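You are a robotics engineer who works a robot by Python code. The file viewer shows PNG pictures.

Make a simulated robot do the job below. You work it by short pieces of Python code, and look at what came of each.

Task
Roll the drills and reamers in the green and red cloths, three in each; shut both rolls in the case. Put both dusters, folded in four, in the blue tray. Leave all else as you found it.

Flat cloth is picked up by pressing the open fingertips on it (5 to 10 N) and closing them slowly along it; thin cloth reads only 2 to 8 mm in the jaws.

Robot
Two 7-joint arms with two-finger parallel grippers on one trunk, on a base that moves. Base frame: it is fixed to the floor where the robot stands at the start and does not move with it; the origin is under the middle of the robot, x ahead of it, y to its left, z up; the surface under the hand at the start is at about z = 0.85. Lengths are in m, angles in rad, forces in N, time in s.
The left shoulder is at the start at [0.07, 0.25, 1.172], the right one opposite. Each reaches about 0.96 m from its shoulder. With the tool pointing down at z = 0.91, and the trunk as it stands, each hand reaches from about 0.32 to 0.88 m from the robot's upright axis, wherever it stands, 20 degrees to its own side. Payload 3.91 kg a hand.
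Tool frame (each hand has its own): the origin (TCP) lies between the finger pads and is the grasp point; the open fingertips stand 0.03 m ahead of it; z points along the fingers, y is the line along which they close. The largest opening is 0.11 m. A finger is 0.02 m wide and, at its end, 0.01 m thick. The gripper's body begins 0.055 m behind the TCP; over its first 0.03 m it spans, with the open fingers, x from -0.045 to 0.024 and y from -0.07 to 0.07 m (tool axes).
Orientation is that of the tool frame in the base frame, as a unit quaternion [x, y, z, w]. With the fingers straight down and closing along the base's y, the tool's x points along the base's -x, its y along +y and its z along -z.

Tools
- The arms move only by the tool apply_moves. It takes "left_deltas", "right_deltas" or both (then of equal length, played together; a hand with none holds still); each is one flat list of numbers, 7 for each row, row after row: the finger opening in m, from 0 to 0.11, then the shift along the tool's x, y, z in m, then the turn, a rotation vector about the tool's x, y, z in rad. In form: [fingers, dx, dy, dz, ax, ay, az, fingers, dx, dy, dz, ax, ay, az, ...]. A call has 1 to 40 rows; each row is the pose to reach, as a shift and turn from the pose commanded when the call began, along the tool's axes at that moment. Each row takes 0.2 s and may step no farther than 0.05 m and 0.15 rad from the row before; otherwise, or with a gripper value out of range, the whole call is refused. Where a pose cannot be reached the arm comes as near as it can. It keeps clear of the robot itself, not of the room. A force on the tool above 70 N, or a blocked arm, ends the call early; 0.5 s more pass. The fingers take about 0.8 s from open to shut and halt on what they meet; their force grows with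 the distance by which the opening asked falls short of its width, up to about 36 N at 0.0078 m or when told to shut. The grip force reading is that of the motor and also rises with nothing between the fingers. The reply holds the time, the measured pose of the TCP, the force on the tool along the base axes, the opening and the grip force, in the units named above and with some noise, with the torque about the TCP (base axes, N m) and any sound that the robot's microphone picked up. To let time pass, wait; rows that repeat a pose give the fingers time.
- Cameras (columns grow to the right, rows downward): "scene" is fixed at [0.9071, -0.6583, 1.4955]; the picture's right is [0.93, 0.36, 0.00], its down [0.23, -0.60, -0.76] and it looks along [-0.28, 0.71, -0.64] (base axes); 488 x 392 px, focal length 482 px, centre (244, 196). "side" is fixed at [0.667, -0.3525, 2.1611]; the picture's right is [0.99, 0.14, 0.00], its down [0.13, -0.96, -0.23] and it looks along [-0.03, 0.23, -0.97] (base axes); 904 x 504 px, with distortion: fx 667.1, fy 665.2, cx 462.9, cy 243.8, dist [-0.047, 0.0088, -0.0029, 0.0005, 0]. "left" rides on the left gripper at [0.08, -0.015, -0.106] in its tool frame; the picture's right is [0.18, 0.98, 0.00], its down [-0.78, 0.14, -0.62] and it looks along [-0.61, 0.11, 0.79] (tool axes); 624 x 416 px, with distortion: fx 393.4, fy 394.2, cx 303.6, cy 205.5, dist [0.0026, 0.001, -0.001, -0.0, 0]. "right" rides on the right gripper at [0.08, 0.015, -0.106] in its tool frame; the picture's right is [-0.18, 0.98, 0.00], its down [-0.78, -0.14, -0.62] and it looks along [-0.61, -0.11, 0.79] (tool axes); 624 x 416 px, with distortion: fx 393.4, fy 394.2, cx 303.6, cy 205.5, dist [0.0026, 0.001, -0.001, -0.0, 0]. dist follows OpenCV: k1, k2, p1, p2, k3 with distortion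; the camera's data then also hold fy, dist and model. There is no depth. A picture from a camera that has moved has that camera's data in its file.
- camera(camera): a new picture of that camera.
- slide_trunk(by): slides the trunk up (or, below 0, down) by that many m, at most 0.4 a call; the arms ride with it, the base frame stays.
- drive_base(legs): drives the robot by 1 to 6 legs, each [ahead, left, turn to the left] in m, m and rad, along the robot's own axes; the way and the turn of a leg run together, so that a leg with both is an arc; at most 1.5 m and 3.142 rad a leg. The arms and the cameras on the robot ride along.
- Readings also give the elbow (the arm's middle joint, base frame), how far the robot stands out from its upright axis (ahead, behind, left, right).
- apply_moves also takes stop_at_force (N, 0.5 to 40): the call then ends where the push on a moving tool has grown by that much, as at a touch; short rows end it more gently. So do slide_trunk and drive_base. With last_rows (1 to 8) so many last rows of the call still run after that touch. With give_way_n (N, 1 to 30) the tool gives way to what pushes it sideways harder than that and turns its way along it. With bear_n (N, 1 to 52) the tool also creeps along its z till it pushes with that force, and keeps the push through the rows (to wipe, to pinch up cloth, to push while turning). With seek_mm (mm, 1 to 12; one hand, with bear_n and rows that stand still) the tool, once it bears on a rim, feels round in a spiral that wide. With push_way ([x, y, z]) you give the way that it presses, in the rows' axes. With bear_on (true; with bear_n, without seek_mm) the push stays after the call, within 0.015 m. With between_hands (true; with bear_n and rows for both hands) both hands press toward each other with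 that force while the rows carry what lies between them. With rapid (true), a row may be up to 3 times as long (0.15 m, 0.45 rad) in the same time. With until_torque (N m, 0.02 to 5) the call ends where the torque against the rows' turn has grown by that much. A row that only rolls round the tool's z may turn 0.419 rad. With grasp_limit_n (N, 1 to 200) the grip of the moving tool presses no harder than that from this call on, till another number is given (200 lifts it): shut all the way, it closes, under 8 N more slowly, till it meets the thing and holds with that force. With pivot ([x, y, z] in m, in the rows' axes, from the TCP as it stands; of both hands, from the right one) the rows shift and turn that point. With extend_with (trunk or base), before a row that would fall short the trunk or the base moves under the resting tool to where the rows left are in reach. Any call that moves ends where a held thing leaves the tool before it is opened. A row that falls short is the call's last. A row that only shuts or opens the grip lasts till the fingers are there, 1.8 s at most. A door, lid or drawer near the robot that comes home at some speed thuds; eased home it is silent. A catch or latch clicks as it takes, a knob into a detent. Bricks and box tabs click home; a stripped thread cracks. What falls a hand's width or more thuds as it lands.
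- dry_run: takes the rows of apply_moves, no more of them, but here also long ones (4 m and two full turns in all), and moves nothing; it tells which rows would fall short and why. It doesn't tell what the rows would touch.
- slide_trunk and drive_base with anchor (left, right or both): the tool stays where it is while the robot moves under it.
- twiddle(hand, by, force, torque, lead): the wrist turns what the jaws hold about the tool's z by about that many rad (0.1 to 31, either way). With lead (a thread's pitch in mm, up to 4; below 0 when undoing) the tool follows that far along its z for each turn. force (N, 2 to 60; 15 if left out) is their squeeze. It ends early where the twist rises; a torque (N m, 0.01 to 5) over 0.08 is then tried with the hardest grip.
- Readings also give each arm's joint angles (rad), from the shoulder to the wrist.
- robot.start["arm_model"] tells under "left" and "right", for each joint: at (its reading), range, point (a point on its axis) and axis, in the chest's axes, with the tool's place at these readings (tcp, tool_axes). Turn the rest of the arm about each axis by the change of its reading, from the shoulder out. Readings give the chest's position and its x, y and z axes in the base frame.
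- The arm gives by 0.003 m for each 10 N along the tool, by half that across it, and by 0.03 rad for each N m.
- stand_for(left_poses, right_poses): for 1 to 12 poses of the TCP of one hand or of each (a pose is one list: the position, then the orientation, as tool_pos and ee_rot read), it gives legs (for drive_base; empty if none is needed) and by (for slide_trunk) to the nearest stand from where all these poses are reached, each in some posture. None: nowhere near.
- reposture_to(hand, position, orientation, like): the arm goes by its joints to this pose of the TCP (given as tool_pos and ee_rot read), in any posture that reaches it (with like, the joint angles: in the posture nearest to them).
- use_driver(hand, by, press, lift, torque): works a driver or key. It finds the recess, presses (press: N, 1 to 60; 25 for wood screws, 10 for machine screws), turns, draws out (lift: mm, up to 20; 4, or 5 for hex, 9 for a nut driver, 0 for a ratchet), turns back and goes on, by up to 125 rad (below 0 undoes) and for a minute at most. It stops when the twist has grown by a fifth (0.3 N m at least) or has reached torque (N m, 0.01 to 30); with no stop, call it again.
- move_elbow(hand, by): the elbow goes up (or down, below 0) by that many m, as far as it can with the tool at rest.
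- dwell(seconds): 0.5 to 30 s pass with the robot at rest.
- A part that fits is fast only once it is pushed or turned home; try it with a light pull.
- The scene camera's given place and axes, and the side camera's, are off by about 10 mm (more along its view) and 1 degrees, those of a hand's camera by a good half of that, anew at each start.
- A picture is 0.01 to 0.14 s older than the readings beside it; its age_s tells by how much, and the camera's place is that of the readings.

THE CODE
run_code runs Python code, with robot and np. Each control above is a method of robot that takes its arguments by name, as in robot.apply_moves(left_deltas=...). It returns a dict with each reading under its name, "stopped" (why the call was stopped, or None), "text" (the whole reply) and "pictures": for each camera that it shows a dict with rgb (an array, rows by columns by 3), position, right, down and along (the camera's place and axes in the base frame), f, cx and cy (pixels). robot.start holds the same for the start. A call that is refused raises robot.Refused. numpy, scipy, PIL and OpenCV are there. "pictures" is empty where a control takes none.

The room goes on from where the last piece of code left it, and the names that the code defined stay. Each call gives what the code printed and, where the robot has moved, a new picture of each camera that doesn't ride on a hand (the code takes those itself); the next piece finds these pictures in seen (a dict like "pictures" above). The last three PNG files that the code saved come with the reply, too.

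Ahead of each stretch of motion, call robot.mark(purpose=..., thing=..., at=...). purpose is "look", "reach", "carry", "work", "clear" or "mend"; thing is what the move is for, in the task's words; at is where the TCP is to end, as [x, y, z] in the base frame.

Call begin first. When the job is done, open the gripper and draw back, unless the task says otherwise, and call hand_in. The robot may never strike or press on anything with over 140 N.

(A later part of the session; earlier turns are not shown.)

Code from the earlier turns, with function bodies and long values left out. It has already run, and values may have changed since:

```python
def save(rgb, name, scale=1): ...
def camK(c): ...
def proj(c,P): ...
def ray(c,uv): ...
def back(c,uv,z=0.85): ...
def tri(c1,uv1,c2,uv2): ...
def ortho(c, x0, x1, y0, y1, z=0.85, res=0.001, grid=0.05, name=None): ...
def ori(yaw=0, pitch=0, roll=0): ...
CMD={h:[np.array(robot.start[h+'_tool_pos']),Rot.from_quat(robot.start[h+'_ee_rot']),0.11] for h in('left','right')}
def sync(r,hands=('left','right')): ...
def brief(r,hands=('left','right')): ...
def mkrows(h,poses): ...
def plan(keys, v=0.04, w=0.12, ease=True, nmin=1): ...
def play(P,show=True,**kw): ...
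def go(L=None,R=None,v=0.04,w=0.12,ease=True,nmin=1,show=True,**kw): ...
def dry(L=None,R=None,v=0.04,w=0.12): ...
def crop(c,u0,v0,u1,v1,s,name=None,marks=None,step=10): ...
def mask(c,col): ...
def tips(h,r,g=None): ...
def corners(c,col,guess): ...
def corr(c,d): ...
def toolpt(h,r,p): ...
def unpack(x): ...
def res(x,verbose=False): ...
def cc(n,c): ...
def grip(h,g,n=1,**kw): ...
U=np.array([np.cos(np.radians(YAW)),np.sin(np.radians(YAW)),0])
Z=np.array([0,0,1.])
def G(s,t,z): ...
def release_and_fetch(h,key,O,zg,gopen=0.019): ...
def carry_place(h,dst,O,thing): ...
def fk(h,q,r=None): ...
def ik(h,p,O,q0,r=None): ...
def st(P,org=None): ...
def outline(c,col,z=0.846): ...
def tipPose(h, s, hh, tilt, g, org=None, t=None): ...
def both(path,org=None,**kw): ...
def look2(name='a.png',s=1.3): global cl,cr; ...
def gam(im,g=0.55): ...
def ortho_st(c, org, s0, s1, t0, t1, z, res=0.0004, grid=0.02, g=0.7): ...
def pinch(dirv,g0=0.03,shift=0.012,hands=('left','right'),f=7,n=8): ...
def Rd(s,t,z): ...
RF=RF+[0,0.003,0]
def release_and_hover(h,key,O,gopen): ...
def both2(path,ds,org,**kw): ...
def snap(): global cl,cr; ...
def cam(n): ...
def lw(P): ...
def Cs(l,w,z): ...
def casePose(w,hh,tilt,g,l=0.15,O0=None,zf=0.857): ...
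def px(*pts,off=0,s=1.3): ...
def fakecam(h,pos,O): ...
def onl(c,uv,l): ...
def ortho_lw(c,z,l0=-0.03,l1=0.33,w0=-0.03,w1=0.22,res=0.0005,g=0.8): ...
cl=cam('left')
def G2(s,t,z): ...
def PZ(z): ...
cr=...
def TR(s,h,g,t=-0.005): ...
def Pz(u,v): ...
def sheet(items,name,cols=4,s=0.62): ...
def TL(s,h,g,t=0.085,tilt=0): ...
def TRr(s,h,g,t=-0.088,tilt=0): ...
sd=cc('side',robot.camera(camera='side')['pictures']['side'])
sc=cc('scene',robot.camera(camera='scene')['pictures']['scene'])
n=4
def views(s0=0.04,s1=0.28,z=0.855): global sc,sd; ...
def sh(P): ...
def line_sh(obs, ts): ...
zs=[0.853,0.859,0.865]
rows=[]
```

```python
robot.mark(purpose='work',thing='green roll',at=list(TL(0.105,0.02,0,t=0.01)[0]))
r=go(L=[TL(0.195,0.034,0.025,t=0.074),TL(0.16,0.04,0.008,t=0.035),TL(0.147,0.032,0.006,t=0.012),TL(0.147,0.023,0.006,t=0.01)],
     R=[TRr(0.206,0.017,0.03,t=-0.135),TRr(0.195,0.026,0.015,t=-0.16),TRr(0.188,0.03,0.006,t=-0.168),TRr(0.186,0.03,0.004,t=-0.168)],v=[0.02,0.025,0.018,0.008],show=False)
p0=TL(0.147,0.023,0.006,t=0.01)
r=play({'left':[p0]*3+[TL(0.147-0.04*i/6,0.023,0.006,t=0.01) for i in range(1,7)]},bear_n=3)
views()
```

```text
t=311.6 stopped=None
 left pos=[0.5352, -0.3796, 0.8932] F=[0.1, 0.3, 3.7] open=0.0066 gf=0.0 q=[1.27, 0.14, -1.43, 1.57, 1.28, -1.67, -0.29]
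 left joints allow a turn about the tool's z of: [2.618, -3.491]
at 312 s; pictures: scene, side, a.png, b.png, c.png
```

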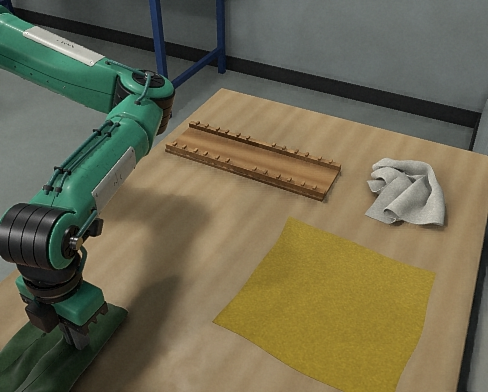

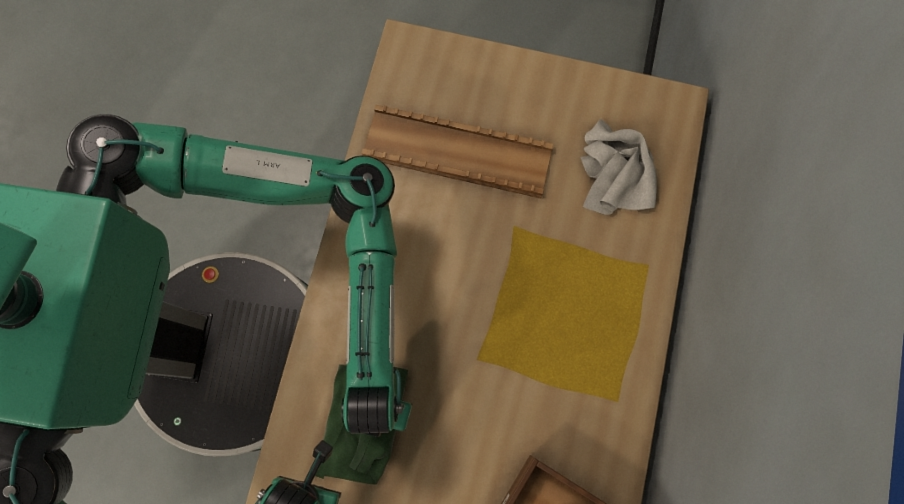

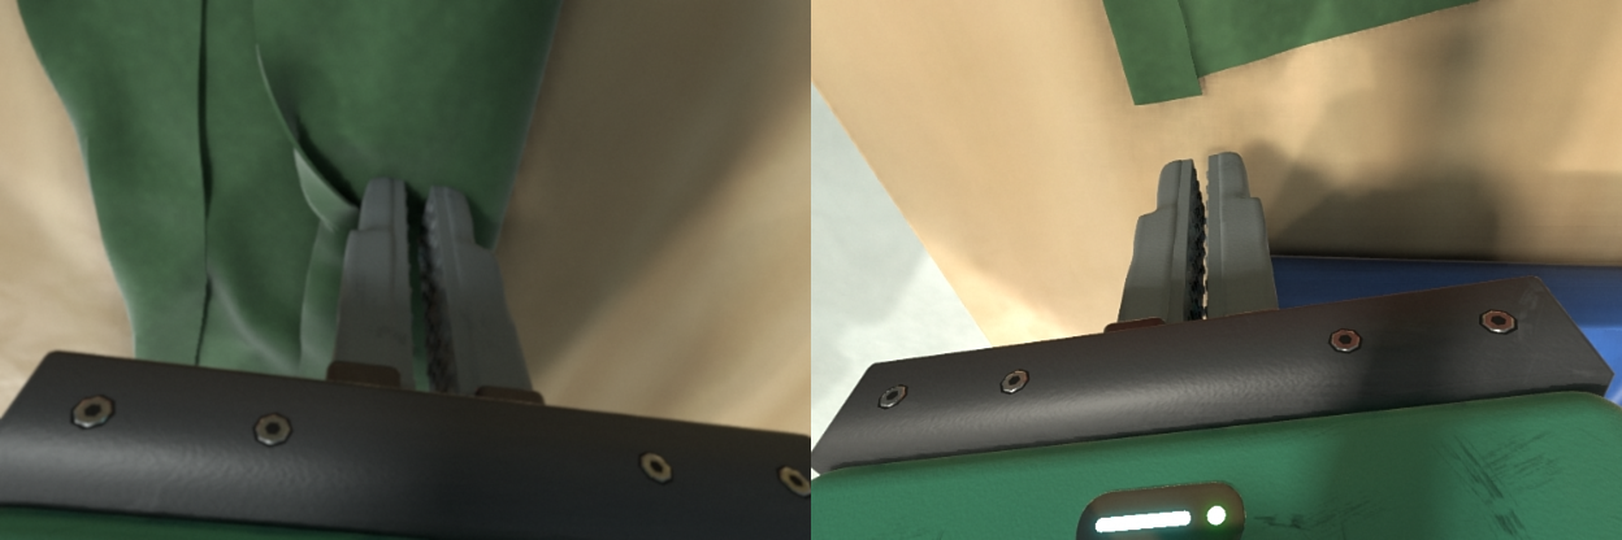

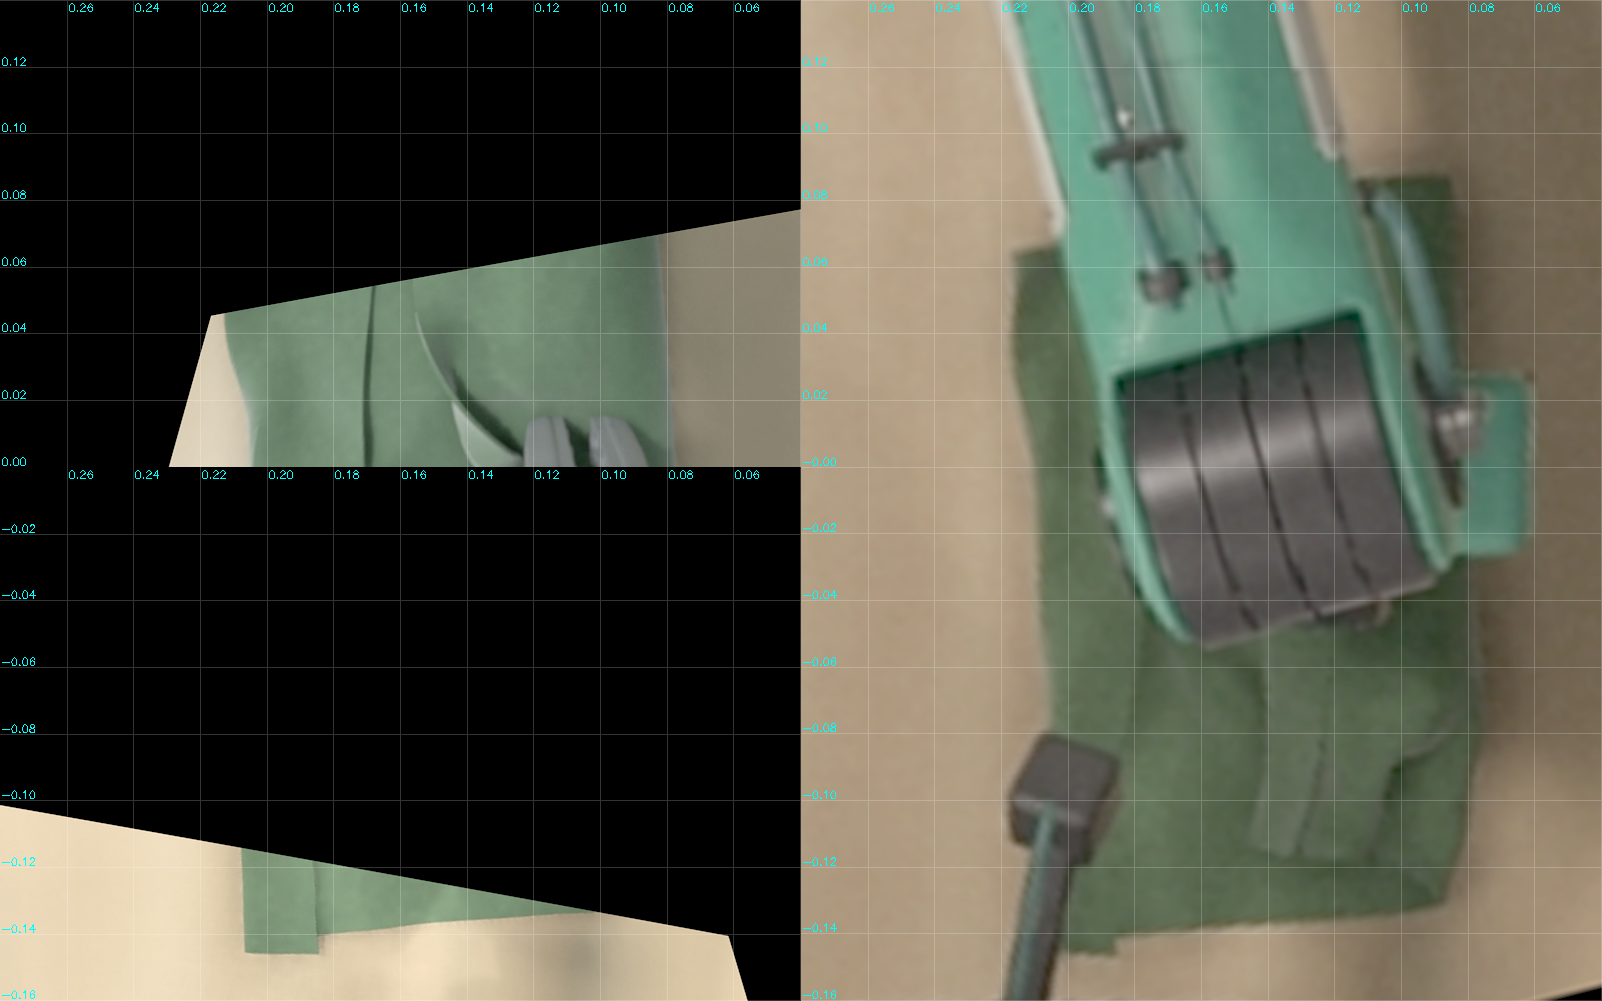

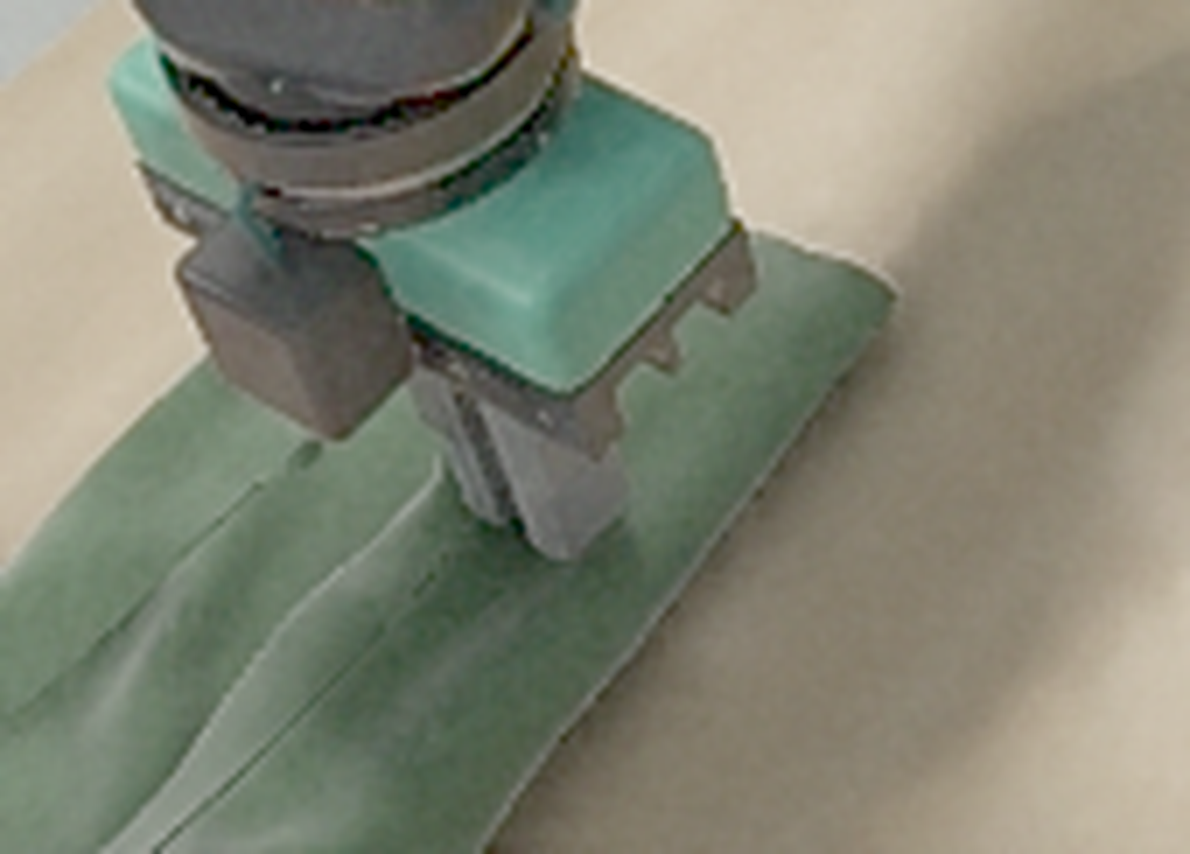

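```python
robot.mark(purpose='reach',thing='green cloth',at=list(TL(0.192,0.002,0.054,t=0.052)[0]))
r=go(L=[TL(0.115,0.038,0.012,t=0.014),TL(0.165,0.04,0.04,t=0.042),TL(0.192,0.02,0.054,t=0.052)],
     R=[TRr(0.187,0.03,0.01,t=-0.164),TRr(0.192,0.026,0.028,t=-0.135),TRr(0.1955,0.015,0.034,t=-0.122)],v=[0.012,0.03,0.018])
views(z=0.85)
print(CMD['left'][0],CMD['right'][0])
```

```text
t=314.2 stopped=None
 left pos=[0.4555, -0.3271, 0.8941] F=[0.5, -0.3, 0.1] open=0.0537 gf=0.1 q=[1.22, 0.29, -1.44, 1.92, 1.25, -1.7, -0.09]
 right pos=[0.432, -0.4998, 0.8917] F=[0.0, 0.2, 0.4] open=0.0337 gf=0.1 q=[1.21, 0.9, -1.44, 2.24, -1.84, 1.59, -0.14]
 left joints allow a turn about the tool's z of: [2.967, -3.142] | right joints allow a turn about the tool's z of: [3.142, -2.793]
[ 0.45599886 -0.32815758  0.8962    ] [ 0.432824   -0.50064287  0.8945    ]
at 314 s; pictures: scene, side, a.png, b.png, c.png
```

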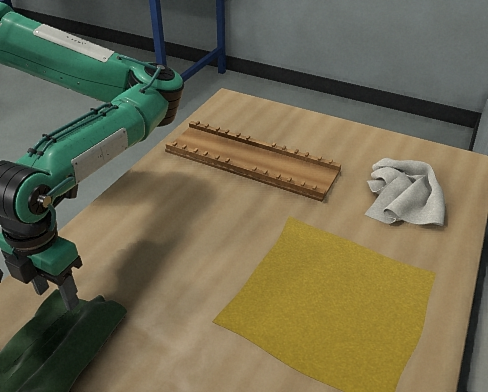

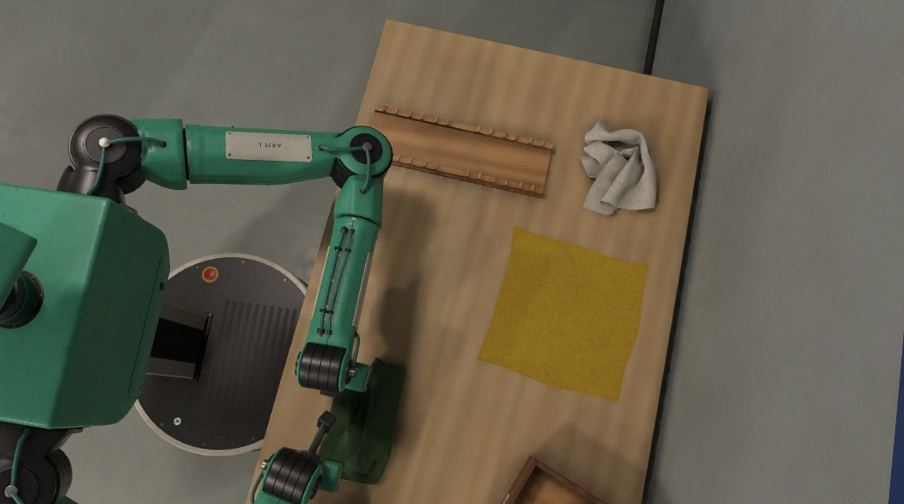

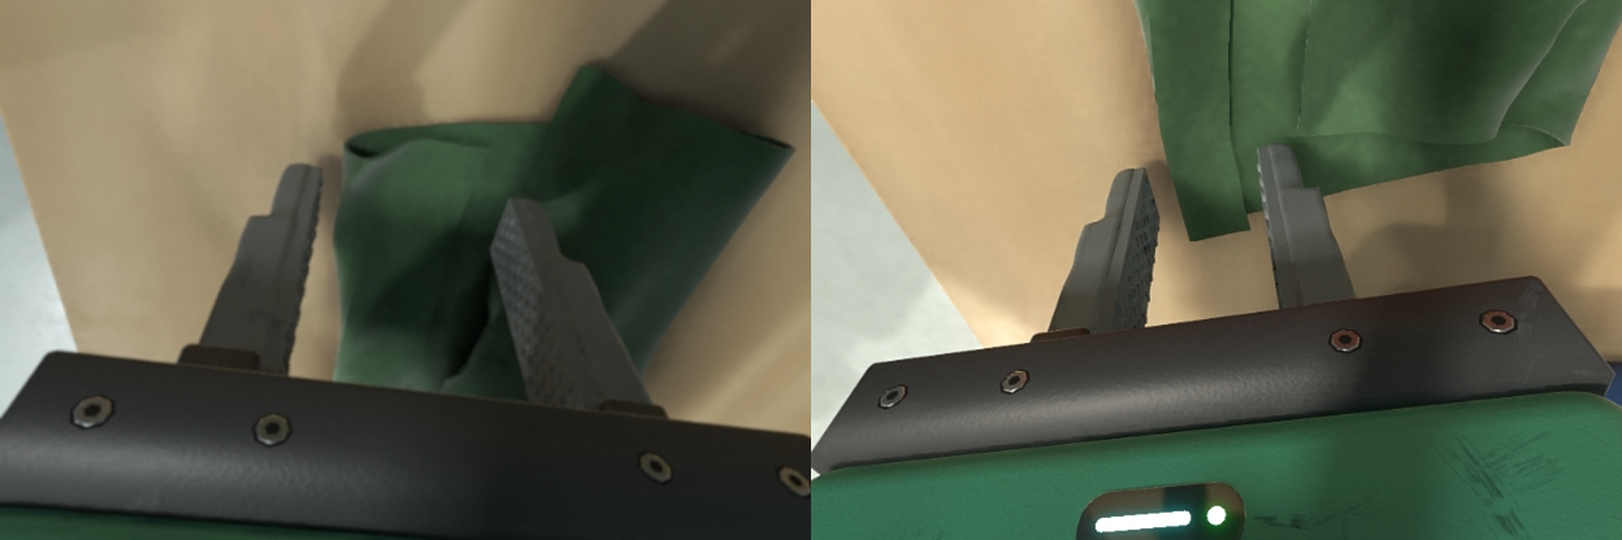

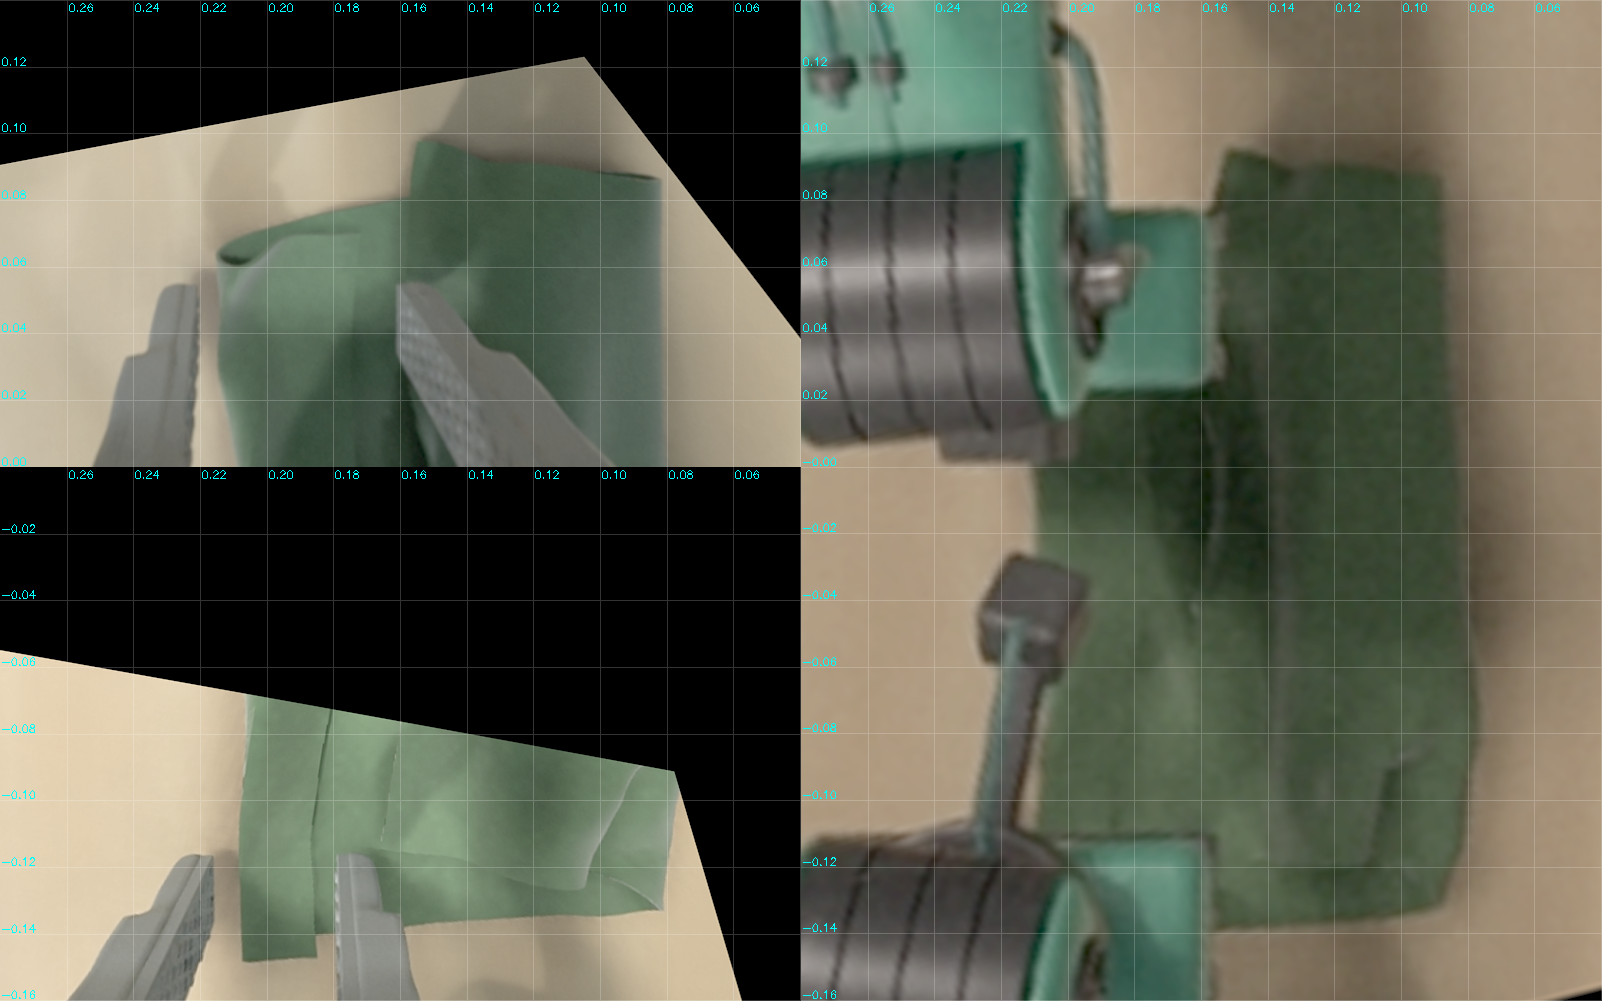

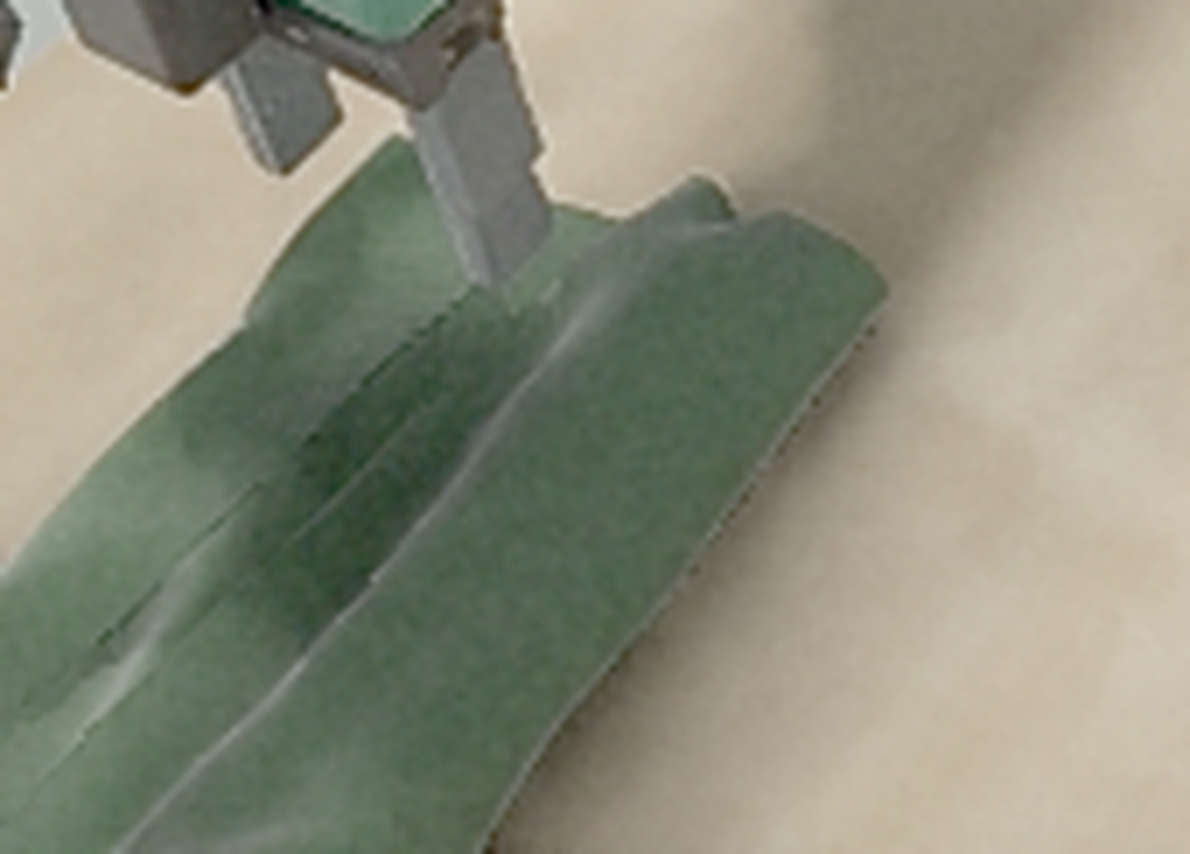

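```python
r=go(L=[TL(0.1945,0.005,0.048,t=0.052)],R=[TRr(0.197,0.005,0.03,t=-0.124)],v=0.008,show=False)
r=play({h:[tuple(CMD[h])]*3 for h in ('left','right')},bear_n=2)
look2('a.png',1.6)
```

```text
t=316.4 stopped=None
 left pos=[0.4531, -0.3274, 0.8769] F=[0.3, -0.5, 0.0] open=0.0495 gf=0.0 q=[1.2, 0.29, -1.46, 1.91, 1.23, -1.69, -0.1]
 right pos=[0.4306, -0.5016, 0.88] F=[-0.1, 0.0, 1.3] open=0.0308 gf=0.8 q=[1.19, 0.9, -1.45, 2.23, -1.86, 1.57, -0.14]
 left joints allow a turn about the tool's z of: [2.967, -3.142] | right joints allow a turn about the tool's z of: [3.316, -2.793]
at 316 s; pictures: scene, side, a.png
```

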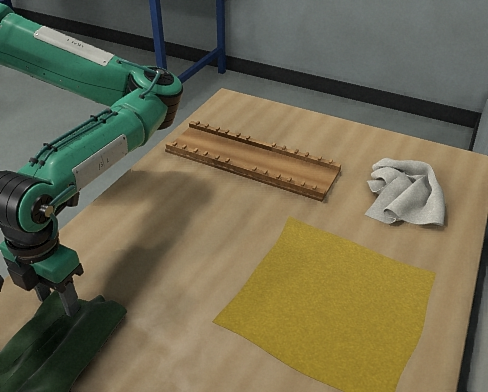

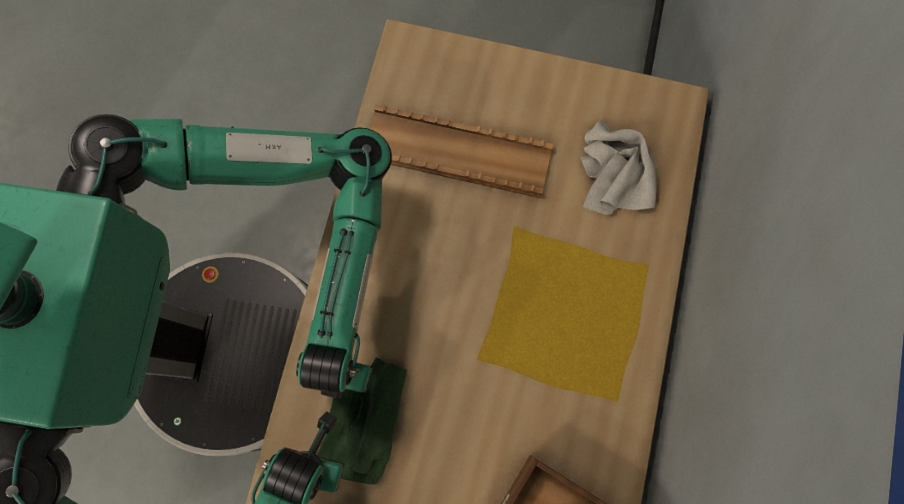

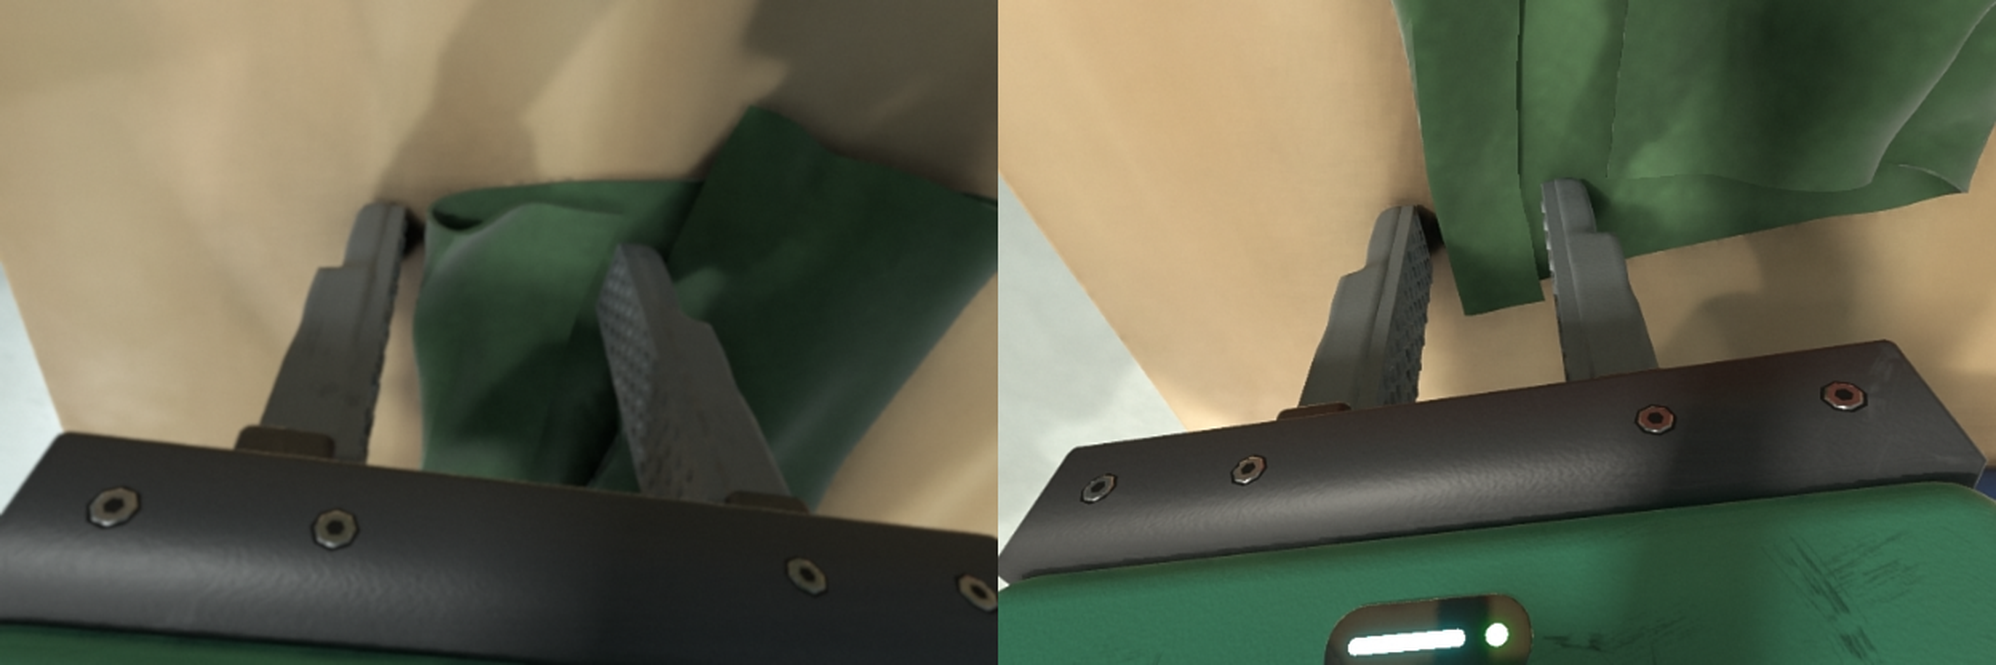

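```python
pL=CMD['left'][0]-Z*0.001; pR=CMD['right'][0]+Z*0.0008
def hov(f): return ((pL-U*0.021*f,CMD['left'][1],0.0495*(1-f)),(pR-U*0.011*f,CMD['right'][1],0.0308*(1-f)))
fs=[0.11,0.22,0.33,0.44,0.55]
r=play({'left':[hov(f)[0] for f in fs],'right':[hov(f)[1] for f in fs]})
look2('a.png',1.6)
save(np.hstack([gam(np.asarray(cl['rgb'])[80:300,220:440],0.55),gam(np.asarray(cr['rgb'])[0:220,200:420],0.7)]),'b.png',4)
```

```text
t=317.6 stopped=None
 left pos=[0.4421, -0.3267, 0.8764] F=[1.5, -0.5, 2.3] open=0.0211 gf=1.2 q=[1.19, 0.29, -1.46, 1.94, 1.22, -1.69, -0.07]
 right pos=[0.4245, -0.5011, 0.8806] F=[0.3, 0.3, 0.1] open=0.0130 gf=0.0 q=[1.19, 0.91, -1.45, 2.25, -1.86, 1.57, -0.13]
 left joints allow a turn about the tool's z of: [2.967, -3.142] | right joints allow a turn about the tool's z of: [3.316, -2.793]
at 318 s; pictures: scene, side, a.png, b.png
```

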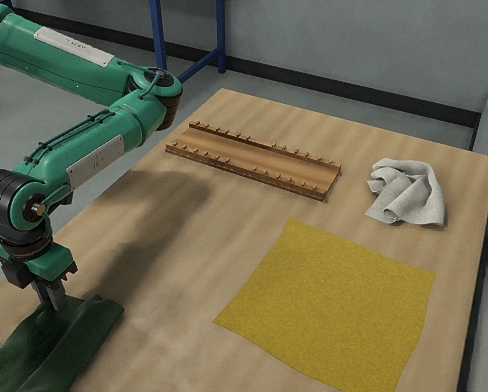

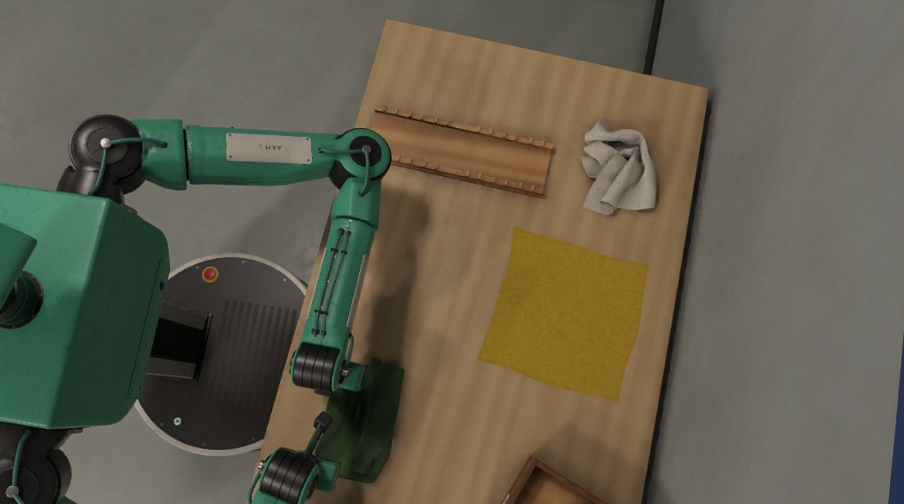

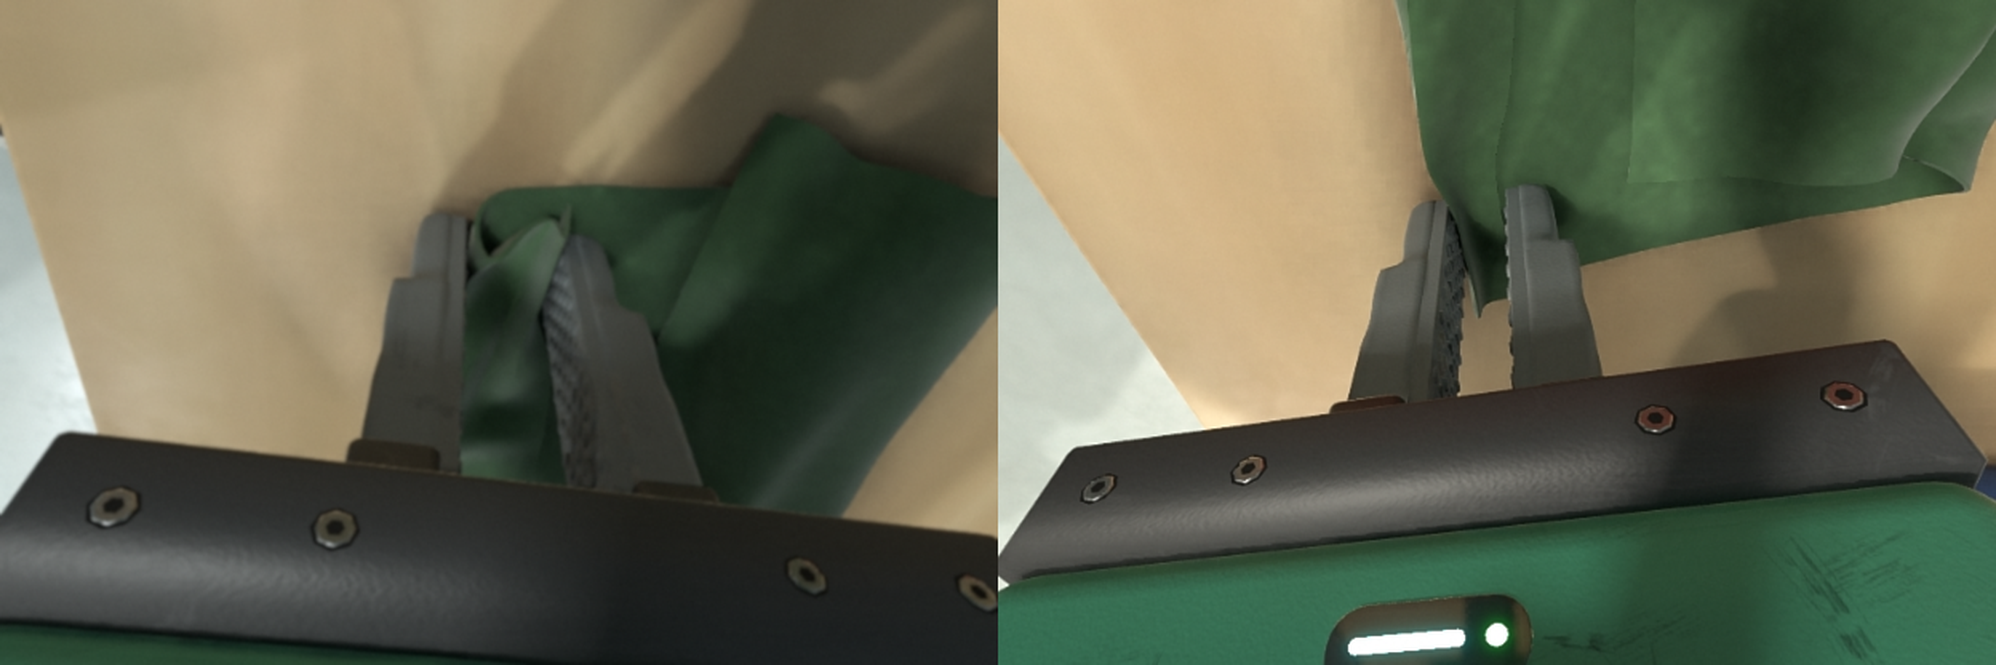

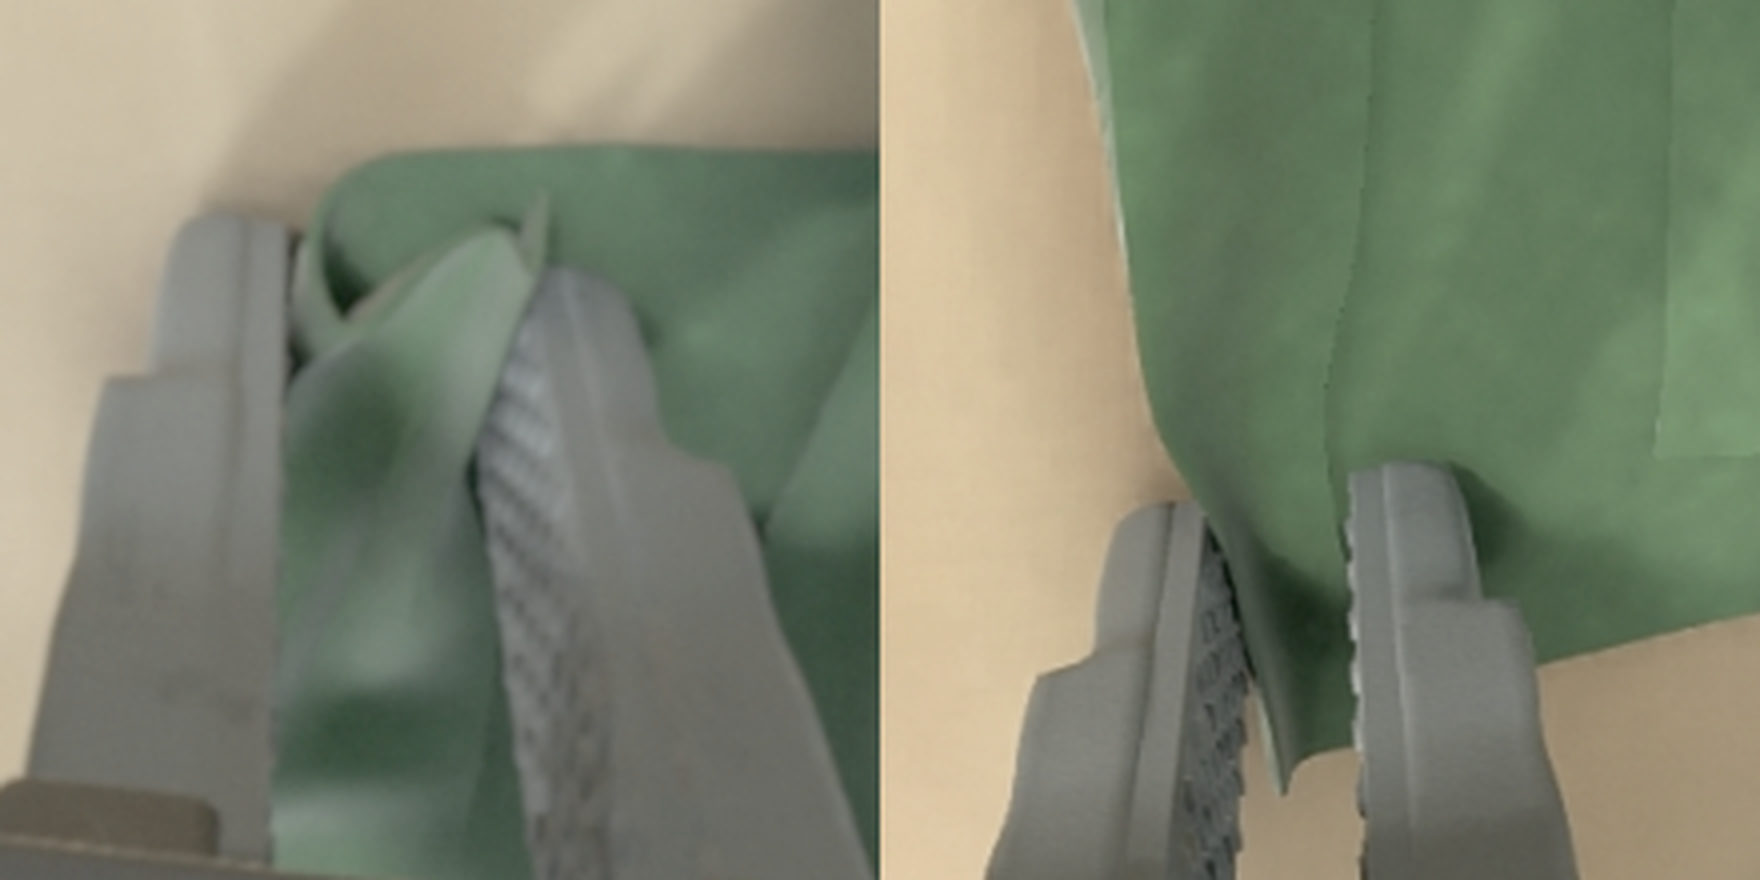

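```python
pL=pL+Z*0.0005
fs=[0.67,0.79,0.9,1,1]
r=play({'left':[hov(f)[0] for f in fs],'right':[hov(f)[1] for f in fs]})
robot.mark(purpose='work',thing='green cloth',at=list(TL(0.07,0.02,0,t=0.078)[0]))
r=go(L=[TL(0.214,0.02,0,t=0.056),TL(0.205,0.05,0,t=0.064)],R=[TRr(0.208,0.02,0,t=-0.12),TRr(0.198,0.05,0,t=-0.112)],v=[0.008,0.012])
views(z=0.855)
```

```text
t=318.8 stopped=None
 left pos=[0.4326, -0.3255, 0.8774] F=[2.3, -0.9, 3.1] open=0.0059 gf=5.1 q=[1.19, 0.3, -1.47, 1.97, 1.22, -1.7, -0.05]
 right pos=[0.4193, -0.5003, 0.8811] F=[-0.1, 0.2, 0.3] open=0.0033 gf=4.4 q=[1.19, 0.9, -1.45, 2.26, -1.87, 1.58, -0.12]
 left joints allow a turn about the tool's z of: [2.967, -3.142] | right joints allow a turn about the tool's z of: [3.316, -2.967]
t=320.6 stopped=None
 left pos=[0.4452, -0.3152, 0.9262] F=[0.9, -1.0, -1.0] open=0.0037 gf=35.8 q=[1.28, 0.32, -1.42, 1.98, 1.33, -1.73, -0.06]
 right pos=[0.4316, -0.4903, 0.9295] F=[0.2, -0.1, 0.2] open=0.0033 gf=5.0 q=[1.27, 0.87, -1.39, 2.26, -1.75, 1.66, -0.1]
 left joints allow a turn about the tool's z of: [2.967, -3.142] | right joints allow a turn about the tool's z of: [3.142, -2.793]
at 321 s; pictures: scene, side, a.png, b.png, c.png
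```

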